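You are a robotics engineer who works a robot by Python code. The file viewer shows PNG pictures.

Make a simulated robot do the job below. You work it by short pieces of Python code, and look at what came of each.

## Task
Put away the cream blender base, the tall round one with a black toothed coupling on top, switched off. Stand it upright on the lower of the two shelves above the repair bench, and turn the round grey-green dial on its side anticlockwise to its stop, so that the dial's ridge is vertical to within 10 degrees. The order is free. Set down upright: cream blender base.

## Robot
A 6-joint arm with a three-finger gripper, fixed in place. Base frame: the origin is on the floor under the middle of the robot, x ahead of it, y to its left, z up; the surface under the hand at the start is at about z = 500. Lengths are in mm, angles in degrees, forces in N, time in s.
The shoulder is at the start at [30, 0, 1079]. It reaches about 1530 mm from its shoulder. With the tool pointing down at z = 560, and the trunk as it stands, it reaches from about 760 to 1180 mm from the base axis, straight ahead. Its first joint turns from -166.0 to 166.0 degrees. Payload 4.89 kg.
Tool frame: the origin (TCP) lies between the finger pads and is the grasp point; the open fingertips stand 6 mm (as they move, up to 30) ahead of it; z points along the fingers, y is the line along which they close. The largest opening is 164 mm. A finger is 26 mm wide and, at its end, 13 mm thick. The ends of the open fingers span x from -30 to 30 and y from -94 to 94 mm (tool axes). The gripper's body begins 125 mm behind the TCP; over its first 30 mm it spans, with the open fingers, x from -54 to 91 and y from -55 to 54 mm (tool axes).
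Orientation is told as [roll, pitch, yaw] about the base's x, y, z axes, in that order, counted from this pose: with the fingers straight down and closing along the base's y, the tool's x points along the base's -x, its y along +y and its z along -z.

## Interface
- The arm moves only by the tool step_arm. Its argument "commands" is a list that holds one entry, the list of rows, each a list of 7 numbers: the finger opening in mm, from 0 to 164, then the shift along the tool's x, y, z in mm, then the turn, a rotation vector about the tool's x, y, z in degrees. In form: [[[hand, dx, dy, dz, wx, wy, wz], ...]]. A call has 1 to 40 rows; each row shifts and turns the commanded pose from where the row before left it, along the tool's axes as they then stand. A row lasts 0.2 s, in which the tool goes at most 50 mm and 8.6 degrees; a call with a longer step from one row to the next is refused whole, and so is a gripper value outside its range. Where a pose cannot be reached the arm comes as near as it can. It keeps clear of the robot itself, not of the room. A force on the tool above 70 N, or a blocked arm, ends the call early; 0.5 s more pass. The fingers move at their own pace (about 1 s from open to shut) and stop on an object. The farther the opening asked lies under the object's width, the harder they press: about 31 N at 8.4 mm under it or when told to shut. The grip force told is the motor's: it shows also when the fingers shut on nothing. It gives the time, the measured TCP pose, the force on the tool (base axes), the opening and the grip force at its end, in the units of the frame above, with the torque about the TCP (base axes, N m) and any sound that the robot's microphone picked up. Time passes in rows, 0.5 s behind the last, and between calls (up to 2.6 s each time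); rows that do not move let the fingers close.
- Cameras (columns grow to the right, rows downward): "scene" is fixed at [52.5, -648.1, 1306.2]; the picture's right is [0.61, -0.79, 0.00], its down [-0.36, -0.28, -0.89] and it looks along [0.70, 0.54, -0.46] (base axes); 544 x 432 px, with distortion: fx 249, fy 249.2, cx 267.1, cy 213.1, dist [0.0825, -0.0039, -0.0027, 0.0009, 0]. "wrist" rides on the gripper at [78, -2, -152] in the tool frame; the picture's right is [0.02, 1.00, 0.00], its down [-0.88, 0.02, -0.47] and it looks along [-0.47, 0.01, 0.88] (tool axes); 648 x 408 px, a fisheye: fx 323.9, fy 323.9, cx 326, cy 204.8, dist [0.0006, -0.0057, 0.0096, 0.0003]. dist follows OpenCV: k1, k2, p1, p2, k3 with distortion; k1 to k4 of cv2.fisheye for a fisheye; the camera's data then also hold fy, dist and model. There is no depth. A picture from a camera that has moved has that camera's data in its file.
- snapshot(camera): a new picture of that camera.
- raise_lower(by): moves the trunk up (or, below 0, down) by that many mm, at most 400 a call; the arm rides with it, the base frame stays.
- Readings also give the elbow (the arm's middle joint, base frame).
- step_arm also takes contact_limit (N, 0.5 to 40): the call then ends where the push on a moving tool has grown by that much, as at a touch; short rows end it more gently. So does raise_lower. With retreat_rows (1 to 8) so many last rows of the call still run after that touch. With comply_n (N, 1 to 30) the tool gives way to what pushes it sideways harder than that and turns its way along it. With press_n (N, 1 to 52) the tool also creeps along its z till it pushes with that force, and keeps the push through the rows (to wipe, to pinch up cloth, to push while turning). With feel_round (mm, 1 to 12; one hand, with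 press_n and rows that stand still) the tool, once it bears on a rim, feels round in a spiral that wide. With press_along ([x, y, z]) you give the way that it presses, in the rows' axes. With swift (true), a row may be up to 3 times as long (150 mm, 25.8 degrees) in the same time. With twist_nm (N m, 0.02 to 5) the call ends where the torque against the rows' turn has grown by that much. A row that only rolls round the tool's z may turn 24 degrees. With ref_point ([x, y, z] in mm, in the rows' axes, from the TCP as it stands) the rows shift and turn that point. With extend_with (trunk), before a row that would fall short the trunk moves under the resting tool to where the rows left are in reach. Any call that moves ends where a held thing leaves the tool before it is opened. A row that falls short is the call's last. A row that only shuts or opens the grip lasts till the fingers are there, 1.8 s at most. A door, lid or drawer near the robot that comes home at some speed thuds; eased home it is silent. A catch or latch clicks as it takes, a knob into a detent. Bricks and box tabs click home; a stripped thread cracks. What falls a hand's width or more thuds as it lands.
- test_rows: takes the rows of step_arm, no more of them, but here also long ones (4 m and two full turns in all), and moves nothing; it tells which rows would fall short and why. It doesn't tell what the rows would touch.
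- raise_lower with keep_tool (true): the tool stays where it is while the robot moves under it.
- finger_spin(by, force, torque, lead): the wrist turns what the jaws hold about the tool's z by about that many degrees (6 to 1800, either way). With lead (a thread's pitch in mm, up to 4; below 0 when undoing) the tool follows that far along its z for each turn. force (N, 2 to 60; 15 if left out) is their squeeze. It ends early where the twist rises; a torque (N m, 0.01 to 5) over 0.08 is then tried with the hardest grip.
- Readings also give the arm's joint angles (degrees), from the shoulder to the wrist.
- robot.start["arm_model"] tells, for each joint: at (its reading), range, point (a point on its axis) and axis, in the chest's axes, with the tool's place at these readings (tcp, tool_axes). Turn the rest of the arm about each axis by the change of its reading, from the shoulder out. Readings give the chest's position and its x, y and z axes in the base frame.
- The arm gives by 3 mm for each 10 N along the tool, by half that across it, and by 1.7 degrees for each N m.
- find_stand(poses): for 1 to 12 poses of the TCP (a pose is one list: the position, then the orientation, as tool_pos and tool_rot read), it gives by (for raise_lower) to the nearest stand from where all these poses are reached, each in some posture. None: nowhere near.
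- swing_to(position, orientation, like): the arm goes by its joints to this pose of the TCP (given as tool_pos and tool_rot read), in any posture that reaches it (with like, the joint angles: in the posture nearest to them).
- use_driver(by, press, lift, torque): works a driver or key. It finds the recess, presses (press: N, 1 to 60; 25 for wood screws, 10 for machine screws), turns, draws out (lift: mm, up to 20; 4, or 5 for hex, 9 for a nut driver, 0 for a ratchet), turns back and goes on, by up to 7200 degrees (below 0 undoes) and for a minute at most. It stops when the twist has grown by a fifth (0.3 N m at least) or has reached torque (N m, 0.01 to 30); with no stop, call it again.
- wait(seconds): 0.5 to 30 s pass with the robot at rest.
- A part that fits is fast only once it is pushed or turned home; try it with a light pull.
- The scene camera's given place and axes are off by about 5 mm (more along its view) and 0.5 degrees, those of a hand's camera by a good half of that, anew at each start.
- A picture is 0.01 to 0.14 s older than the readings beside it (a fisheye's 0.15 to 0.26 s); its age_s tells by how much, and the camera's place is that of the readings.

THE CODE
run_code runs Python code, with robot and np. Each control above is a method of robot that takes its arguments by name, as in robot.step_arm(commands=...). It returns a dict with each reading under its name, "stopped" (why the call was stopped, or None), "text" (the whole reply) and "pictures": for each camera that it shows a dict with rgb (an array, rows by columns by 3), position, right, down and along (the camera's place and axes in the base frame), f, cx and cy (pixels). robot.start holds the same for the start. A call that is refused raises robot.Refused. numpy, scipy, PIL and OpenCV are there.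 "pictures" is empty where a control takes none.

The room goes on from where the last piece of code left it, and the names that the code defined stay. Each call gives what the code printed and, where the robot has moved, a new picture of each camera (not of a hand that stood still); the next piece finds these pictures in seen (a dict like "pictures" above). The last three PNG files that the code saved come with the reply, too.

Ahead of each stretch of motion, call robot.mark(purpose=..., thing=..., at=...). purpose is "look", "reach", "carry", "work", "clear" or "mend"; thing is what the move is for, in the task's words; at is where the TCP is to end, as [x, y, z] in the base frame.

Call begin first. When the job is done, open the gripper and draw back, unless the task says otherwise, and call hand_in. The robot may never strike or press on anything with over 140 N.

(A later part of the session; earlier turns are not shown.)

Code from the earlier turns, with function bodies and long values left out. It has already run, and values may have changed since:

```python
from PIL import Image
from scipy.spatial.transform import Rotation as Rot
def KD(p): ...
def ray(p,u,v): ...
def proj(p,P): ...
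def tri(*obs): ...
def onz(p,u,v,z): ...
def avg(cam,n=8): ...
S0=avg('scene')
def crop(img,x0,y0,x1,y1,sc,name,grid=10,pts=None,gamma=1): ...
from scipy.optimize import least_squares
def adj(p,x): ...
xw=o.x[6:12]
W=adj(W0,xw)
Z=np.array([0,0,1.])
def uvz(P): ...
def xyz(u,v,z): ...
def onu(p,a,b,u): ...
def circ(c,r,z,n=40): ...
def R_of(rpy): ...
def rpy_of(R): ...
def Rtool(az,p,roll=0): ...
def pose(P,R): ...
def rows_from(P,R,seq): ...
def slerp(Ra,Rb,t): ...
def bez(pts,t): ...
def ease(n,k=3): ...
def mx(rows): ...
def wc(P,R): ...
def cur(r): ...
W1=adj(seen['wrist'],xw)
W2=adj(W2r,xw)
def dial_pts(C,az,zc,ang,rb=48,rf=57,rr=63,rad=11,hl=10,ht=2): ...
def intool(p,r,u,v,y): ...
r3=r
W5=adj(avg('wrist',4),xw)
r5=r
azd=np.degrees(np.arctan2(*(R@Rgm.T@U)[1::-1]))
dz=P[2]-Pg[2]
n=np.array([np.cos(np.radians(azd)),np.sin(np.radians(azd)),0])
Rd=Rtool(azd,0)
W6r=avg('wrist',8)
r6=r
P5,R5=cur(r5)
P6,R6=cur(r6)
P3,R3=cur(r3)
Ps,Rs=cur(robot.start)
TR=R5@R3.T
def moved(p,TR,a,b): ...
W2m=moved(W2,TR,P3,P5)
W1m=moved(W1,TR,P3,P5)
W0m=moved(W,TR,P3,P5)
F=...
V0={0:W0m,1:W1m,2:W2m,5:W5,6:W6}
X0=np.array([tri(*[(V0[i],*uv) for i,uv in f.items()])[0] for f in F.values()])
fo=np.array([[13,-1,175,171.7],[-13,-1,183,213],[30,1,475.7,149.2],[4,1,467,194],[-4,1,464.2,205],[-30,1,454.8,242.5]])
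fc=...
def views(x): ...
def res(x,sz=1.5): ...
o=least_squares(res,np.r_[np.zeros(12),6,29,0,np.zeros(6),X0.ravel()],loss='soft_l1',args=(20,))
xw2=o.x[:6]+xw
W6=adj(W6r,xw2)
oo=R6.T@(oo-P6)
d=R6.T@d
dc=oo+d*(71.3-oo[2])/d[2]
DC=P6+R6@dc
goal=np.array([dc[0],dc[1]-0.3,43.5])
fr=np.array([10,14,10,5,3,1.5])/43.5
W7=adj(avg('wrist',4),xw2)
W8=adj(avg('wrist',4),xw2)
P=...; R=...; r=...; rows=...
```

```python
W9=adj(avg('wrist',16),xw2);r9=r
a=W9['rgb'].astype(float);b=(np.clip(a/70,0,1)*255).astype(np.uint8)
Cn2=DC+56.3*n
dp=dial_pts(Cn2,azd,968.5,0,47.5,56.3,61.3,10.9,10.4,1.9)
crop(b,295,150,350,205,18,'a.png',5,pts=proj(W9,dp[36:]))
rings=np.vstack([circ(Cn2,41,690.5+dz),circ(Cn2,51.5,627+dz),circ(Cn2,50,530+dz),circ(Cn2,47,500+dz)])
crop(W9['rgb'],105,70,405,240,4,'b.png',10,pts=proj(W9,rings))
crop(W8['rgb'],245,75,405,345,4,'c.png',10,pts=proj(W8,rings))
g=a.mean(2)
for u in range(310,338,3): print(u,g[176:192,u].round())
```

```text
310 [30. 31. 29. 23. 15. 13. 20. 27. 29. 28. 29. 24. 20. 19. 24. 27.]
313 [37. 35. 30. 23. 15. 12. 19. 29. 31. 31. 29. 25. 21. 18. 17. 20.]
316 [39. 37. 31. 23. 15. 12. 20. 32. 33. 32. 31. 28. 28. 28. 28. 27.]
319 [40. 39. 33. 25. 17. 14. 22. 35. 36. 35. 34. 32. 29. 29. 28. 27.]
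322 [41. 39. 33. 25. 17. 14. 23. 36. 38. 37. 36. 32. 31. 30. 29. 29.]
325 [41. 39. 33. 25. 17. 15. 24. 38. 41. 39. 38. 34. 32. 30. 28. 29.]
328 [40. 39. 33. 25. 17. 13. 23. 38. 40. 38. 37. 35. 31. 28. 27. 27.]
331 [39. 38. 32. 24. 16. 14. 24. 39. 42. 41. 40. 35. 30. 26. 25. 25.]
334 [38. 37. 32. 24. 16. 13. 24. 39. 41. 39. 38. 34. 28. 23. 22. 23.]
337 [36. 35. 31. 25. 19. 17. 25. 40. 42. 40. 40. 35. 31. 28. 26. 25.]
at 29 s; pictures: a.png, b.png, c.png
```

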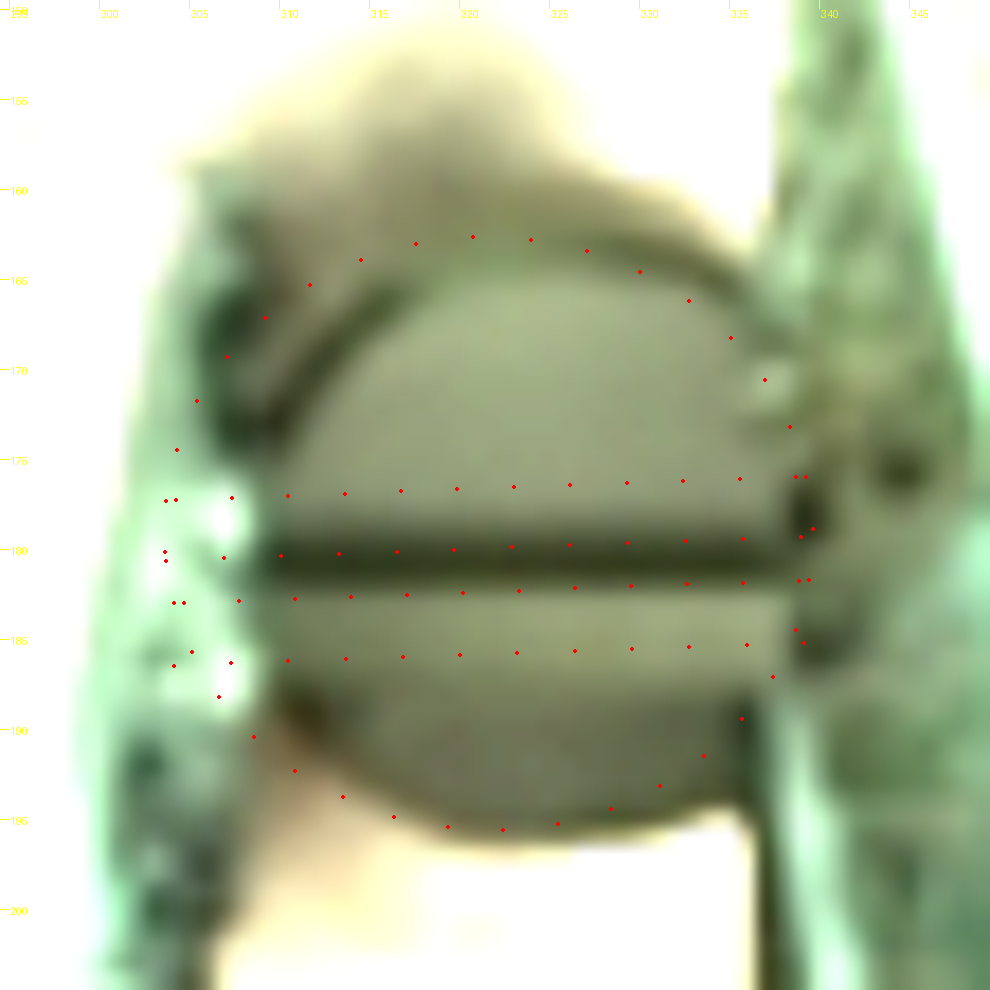

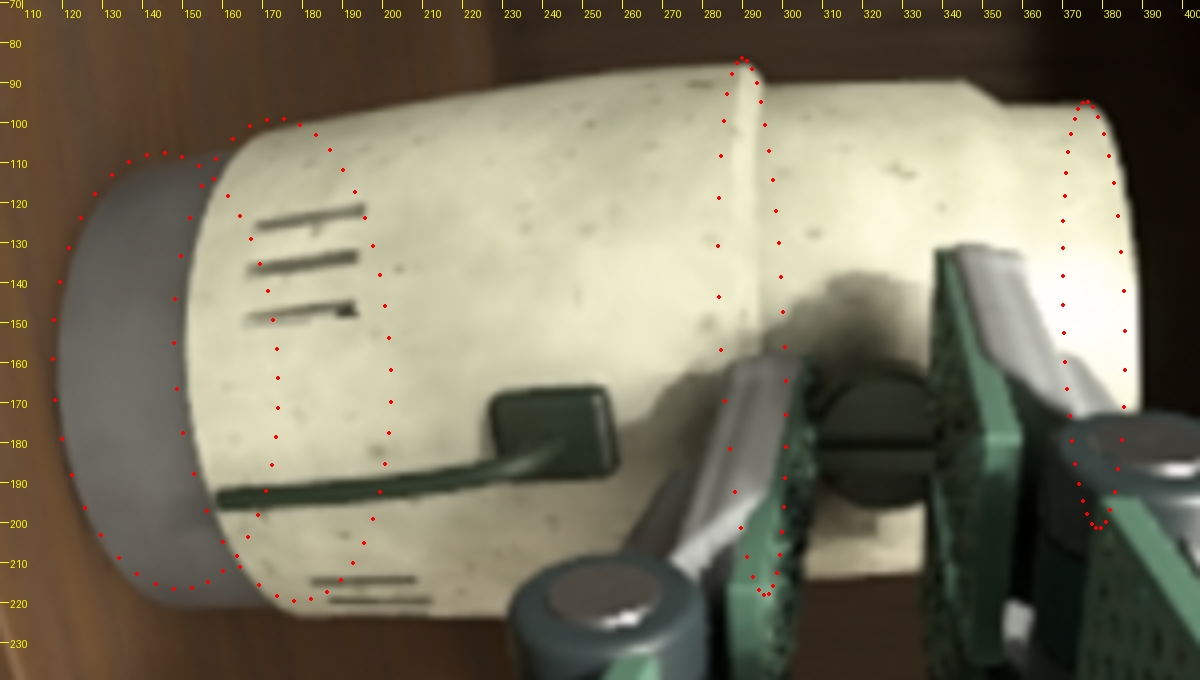

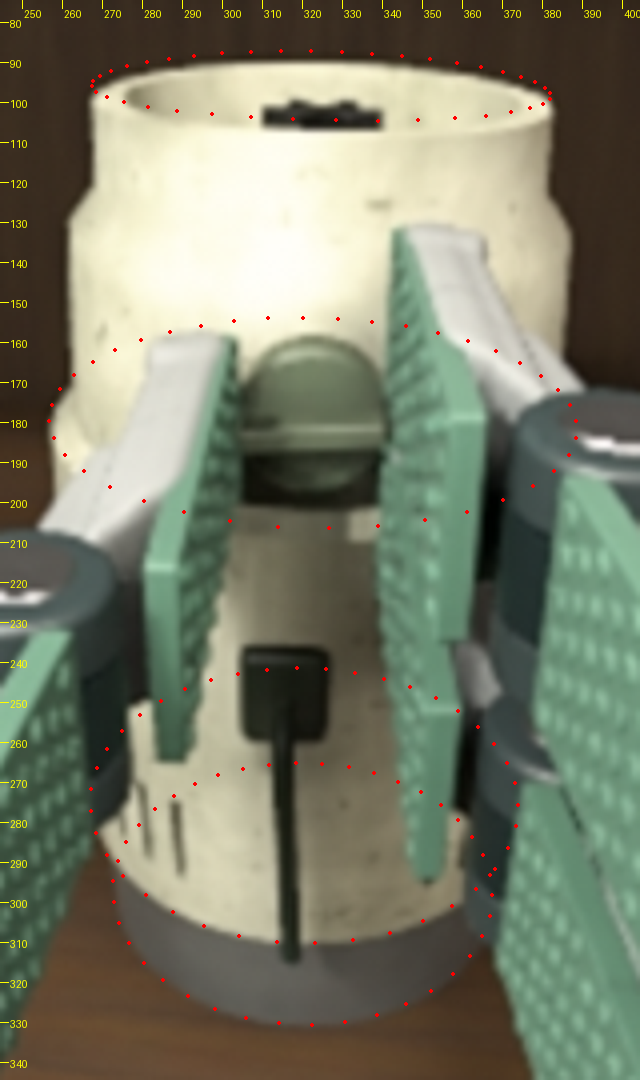

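```python
robot.mark(purpose='work',thing='dial',at=P.tolist())
r=robot.step_arm(commands=[[[16,0,0,0,0,0,-2]]*3],twist_nm=0.15);print(r['text'])
W10=adj(avg('wrist',16),xw2)
def ridge_angle(p,us,v0,v1,sign,dist=61.3):
    g=p['rgb'].astype(float).mean(2);pts=[]
    for u in us:
        col=g[v0:v1,u-1:u+2].mean(1);d=sign*np.diff(col);k=np.argmax(d[1:-1])+1
        v=v0+k+.5+0.5*(d[k-1]-d[k+1])/(d[k-1]-2*d[k]+d[k+1])
        o_,d_=ray(p,u,v);c=Cn2-dist*n;Q=o_+d_*((c-o_)@n)/(d_@n);pts.append([(Q-c)@np.cross(n,Z),Q[2]])
    pts=np.array(pts);e=np.linalg.svd(pts-pts.mean(0))[2][0]
    if e[1]<0:e=-e
    return round(float(np.degrees(np.arctan2(e[0],e[1]))),1)
print('before',ridge_angle(W9,range(311,337),179,186,1),'now',ridge_angle(W10,range(311,337),178,187,1),'start',ridge_angle(W7,range(311,339),185,192,-1))
b=(np.clip(W10['rgb']/70.,0,1)*255).astype(np.uint8)
crop(b,295,150,350,205,18,'a.png',5,pts=proj(W10,dp[36:]))
crop(W10['rgb'],105,70,405,240,4,'b.png',10,pts=proj(W10,rings))
```

```text
t: 29.8
tool_pos: [828.7, 365.0, 968.2]
tool_rot: [89.8, 1.9, -39.1]
ft_force: [-0.7, -0.5, -3.3]
ft_torque: [-0.06, 0.1, 0.0]
gripper_width: 15.9
grasp_force: 1.0
joint angles: [-12.4, 30.6, 0.0, 155.8, 89.5, 38.5, 2.4]
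elbow: [324.4, 64.5, 1469.0]
joints allow a turn about the tool's z of: [170.0, -170.0]
trunk travel left (down, up): [-6.0, 384.0]
chest position: [-0.6, 0.4, 958.8]
chest axes: [[1.0, 0.0, -0.0001], [0.0, 1.0, 0.0], [0.0001, 0.0, 1.0]]
stopped in row 2: the held thing left the tool; the commanded pose is now the measured one
before 2.2 now 0.2 start 84.4
at 30 s; pictures: scene, wrist, a.png, b.png
```

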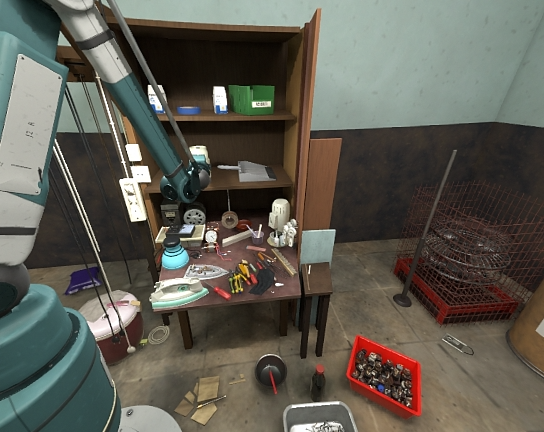

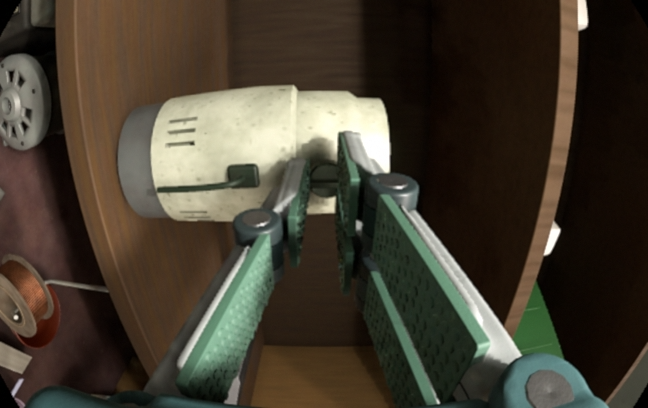

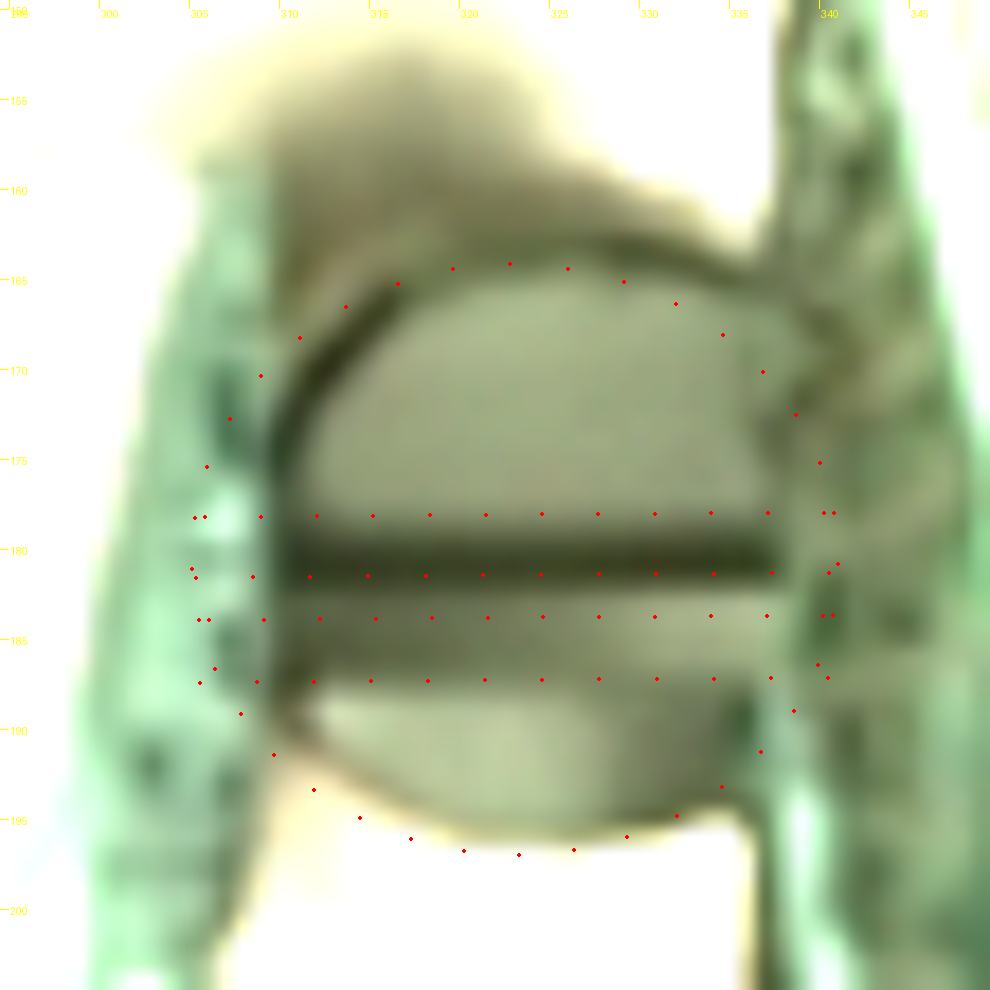

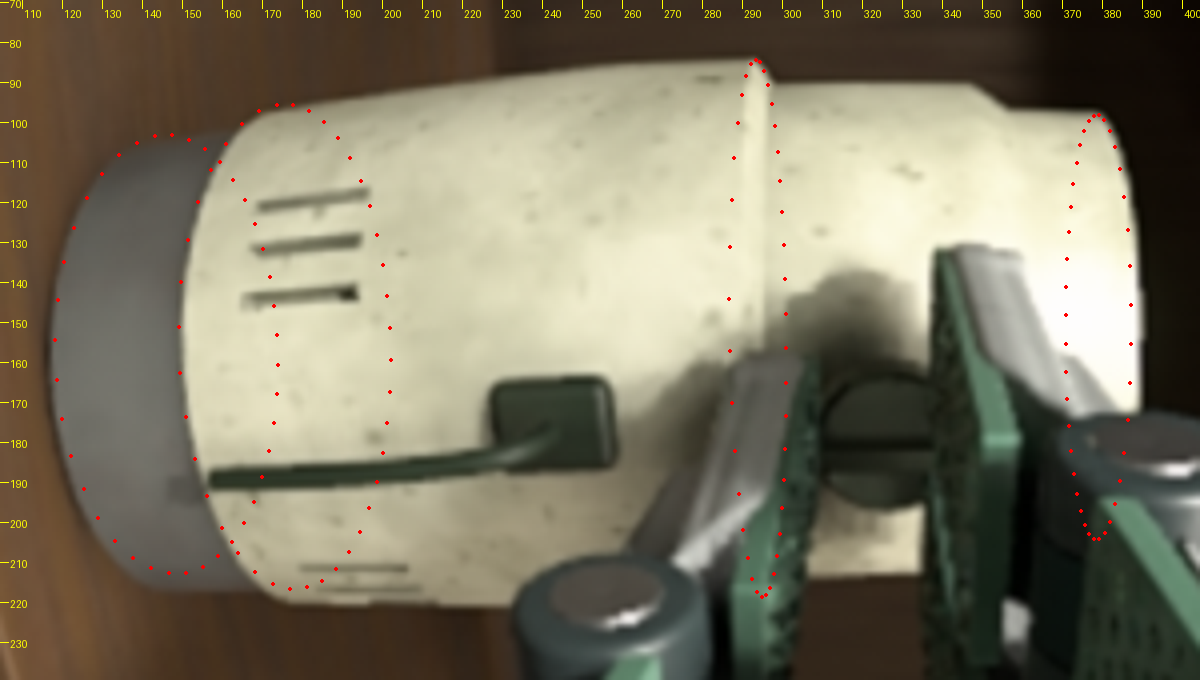

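```python
r=robot.step_arm(commands=[[[16,0,0,0,0,0,-2.5]]*2],twist_nm=0.15);print(r['text'])
W11=adj(avg('wrist',16),xw2)
print('ridge',ridge_angle(W11,range(311,337),178,187,1))
b=(np.clip(W11['rgb']/80.,0,1)*255).astype(np.uint8)
crop(b,295,150,350,205,14,'a.png',5,pts=proj(W11,dp[36:]))
crop(W11['rgb'],105,70,405,240,4,'b.png',10,pts=proj(W11,rings))
```

```text
t: 30.7
tool_pos: [828.5, 364.7, 968.3]
tool_rot: [89.7, -2.8, -39.1]
ft_force: [0.6, -0.2, -4.7]
ft_torque: [-0.06, 0.11, 0.0]
gripper_width: 16.3
grasp_force: 2.6
joint angles: [-12.4, 30.6, 0.0, 155.8, 89.6, 38.5, -2.5]
elbow: [322.8, 65.0, 1469.0]
joints allow a turn about the tool's z of: [170.0, -170.0]
trunk travel left (down, up): [-6.0, 384.0]
chest position: [-0.5, 0.5, 958.8]
chest axes: [[1.0, 0.0, -0.0002], [0.0, 1.0, -0.0001], [0.0002, 0.0001, 1.0]]
ridge 0.5
at 31 s; pictures: scene, wrist, a.png, b.png
```

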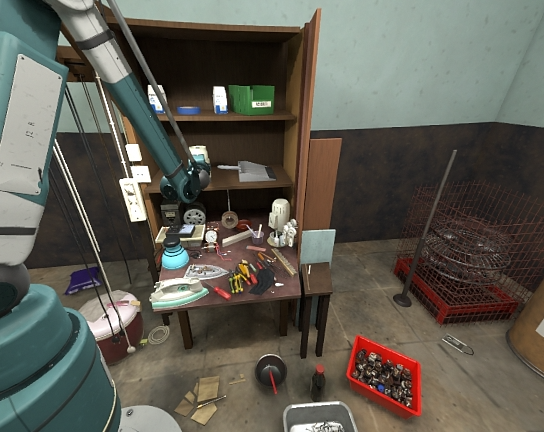

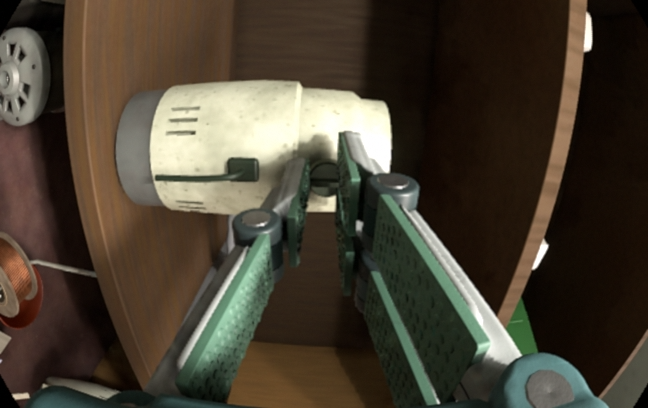

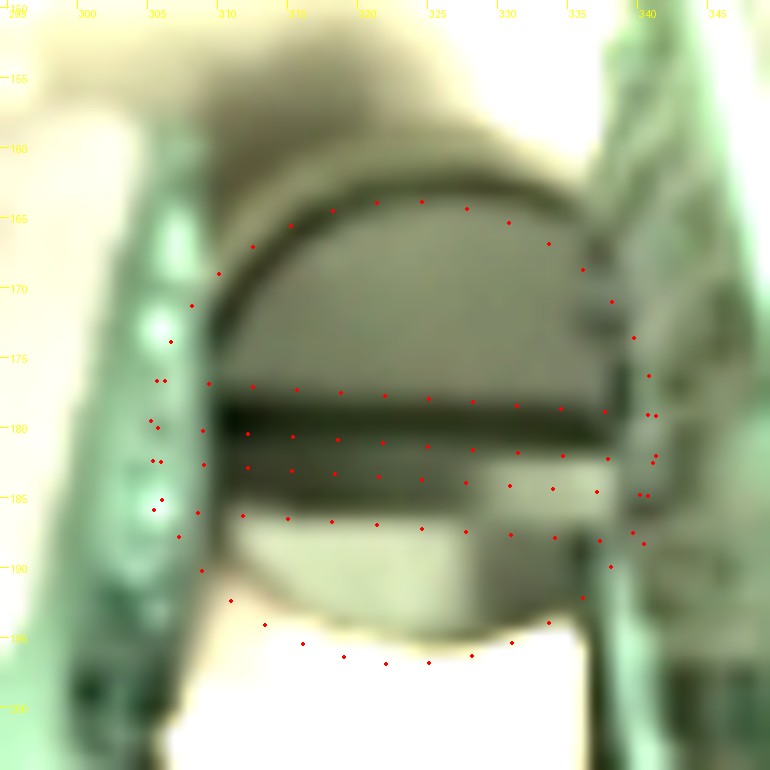

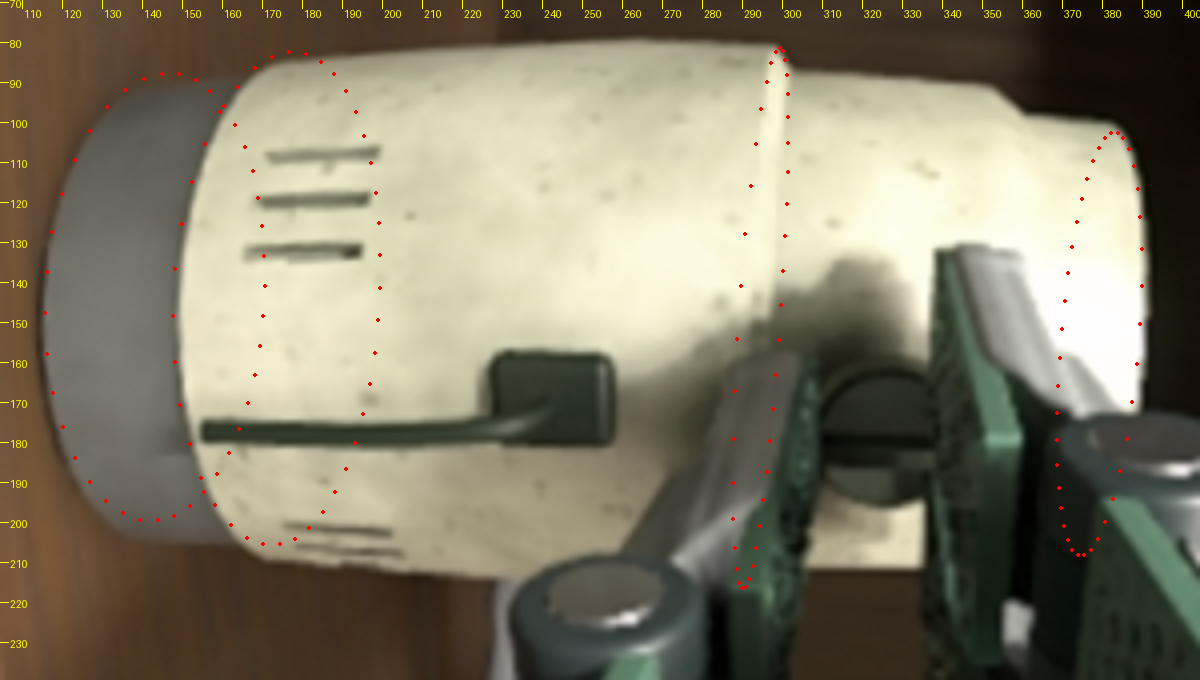

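```python
P,R=cur(r)
robot.mark(purpose='clear',thing='dial',at=(P-90*R[:,2]).tolist())
rows=[[34,0,0,0,0,0,0]]+[[g,0,0,-d,0,0,0] for g,d in [(34,8),(34,18),(70,22),(70,22),(70,14),(70,6)]]
t=robot.test_rows(commands=[rows])['text'];print(t);assert t.startswith('every')
r=robot.step_arm(commands=[rows]);print(r['text'])
W12=adj(avg('wrist',12),xw2);S12=avg('scene',8)
crop(W12['rgb'],298,110,353,165,16,'a.png',5,pts=proj(W12,dp[72:]))
crop(W12['rgb'],120,40,420,210,4,'b.png',10,pts=proj(W12,rings))
d=np.abs(S12['rgb'].astype(int)-S0['rgb'].astype(int)).clip(0,85).astype(np.uint8)*3
Image.fromarray(np.hstack([S0['rgb'][20:330,90:340],S12['rgb'][20:330,90:340],d[20:330,90:340]])).resize((1875,775),Image.BICUBIC).save('c.png')
```

```text
every row is in reach
t: 34.3
tool_pos: [771.9, 295.9, 968.8]
tool_rot: [89.6, -2.7, -39.2]
ft_force: [0.1, -0.3, 0.1]
ft_torque: [0.01, 0.0, -0.03]
gripper_width: 70.1
grasp_force: 0.1
joint angles: [-6.8, 27.4, 0.0, 160.2, 89.5, 44.1, -2.4]
elbow: [301.9, 31.0, 1483.9]
joints allow a turn about the tool's z of: [170.0, -170.0]
trunk travel left (down, up): [-6.0, 384.0]
chest position: [-0.7, 0.4, 958.8]
chest axes: [[1.0, 0.0, 0.0], [0.0, 1.0, 0.0], [0.0, 0.0, 1.0]]
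at 34 s; pictures: scene, wrist, a.png, b.png, c.png
```

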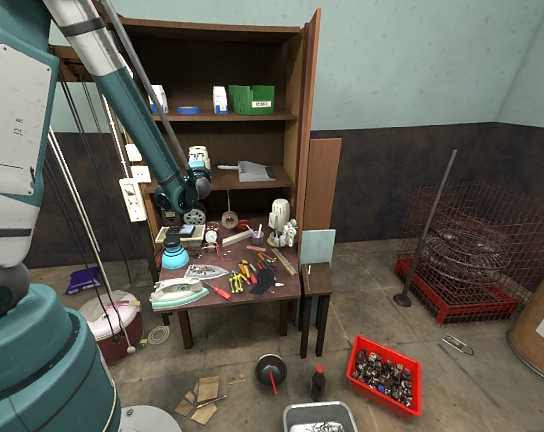

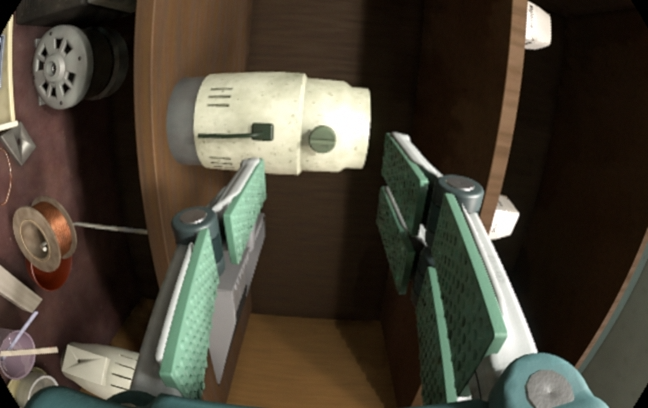

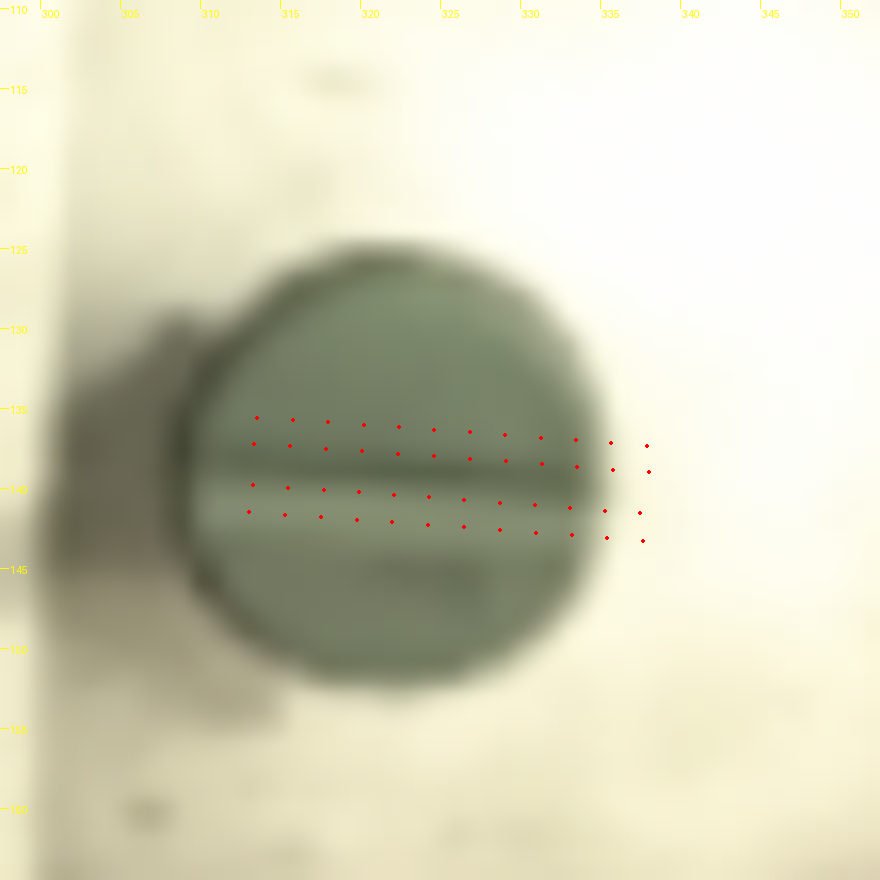

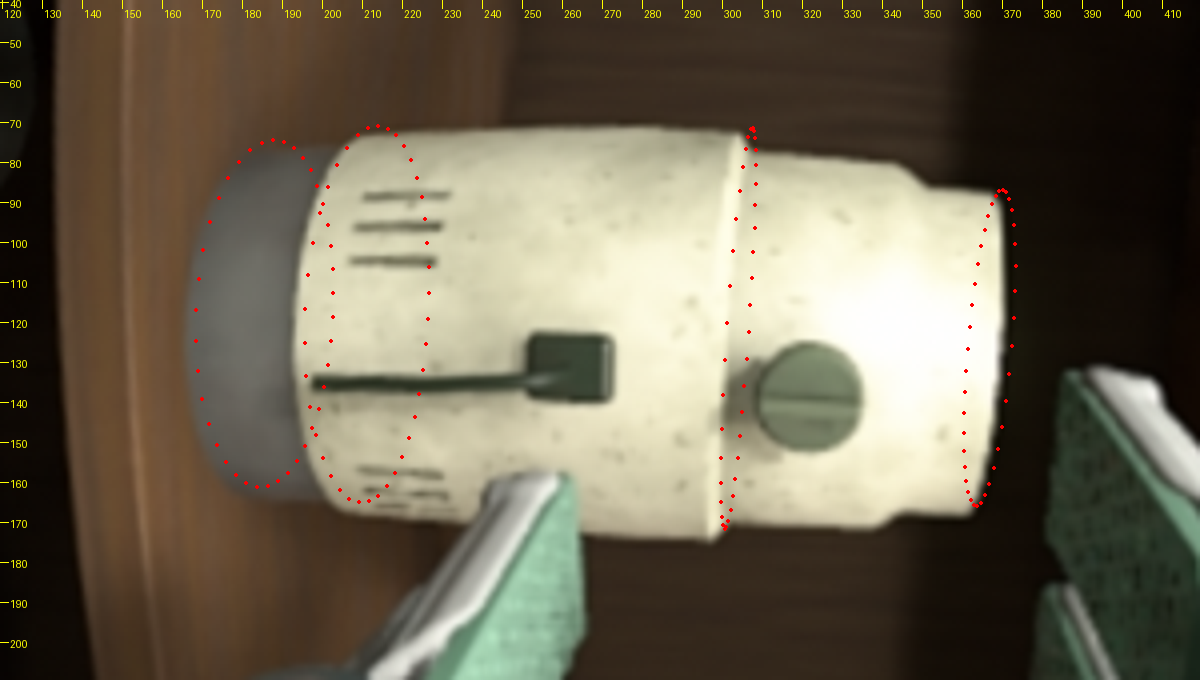

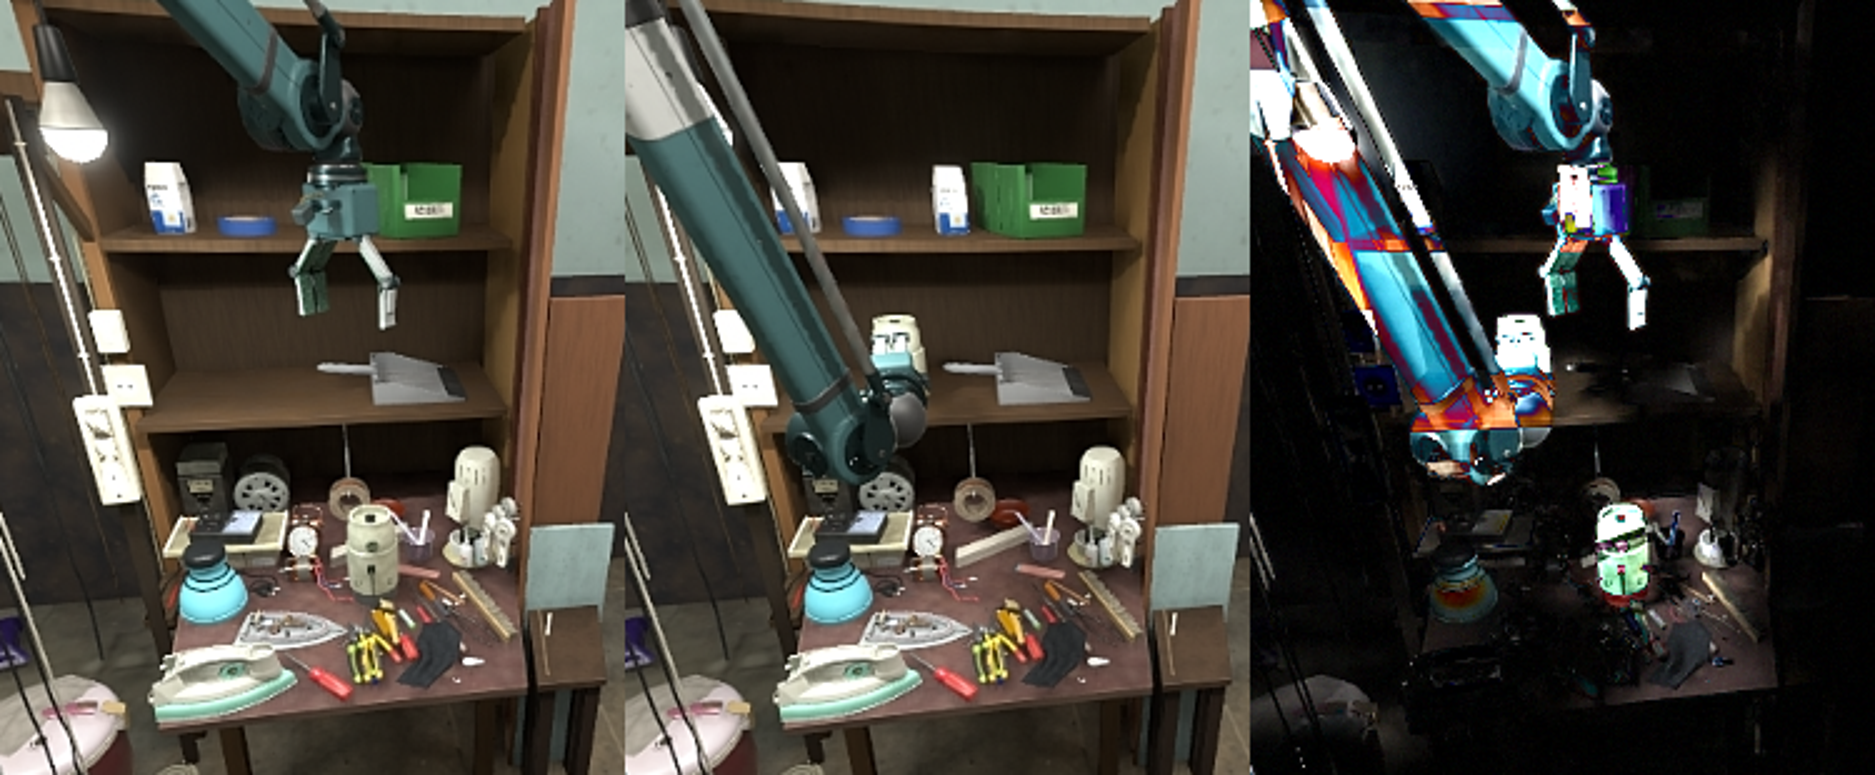

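```python
print('ridge from vertical',ridge_angle(W12,range(312,333),137,144,1))
```

```text
ridge from vertical -0.4
at 34 s; pictures: none, as the robot has not moved
```

Request:
hand_in()

```text
Handed in.
```

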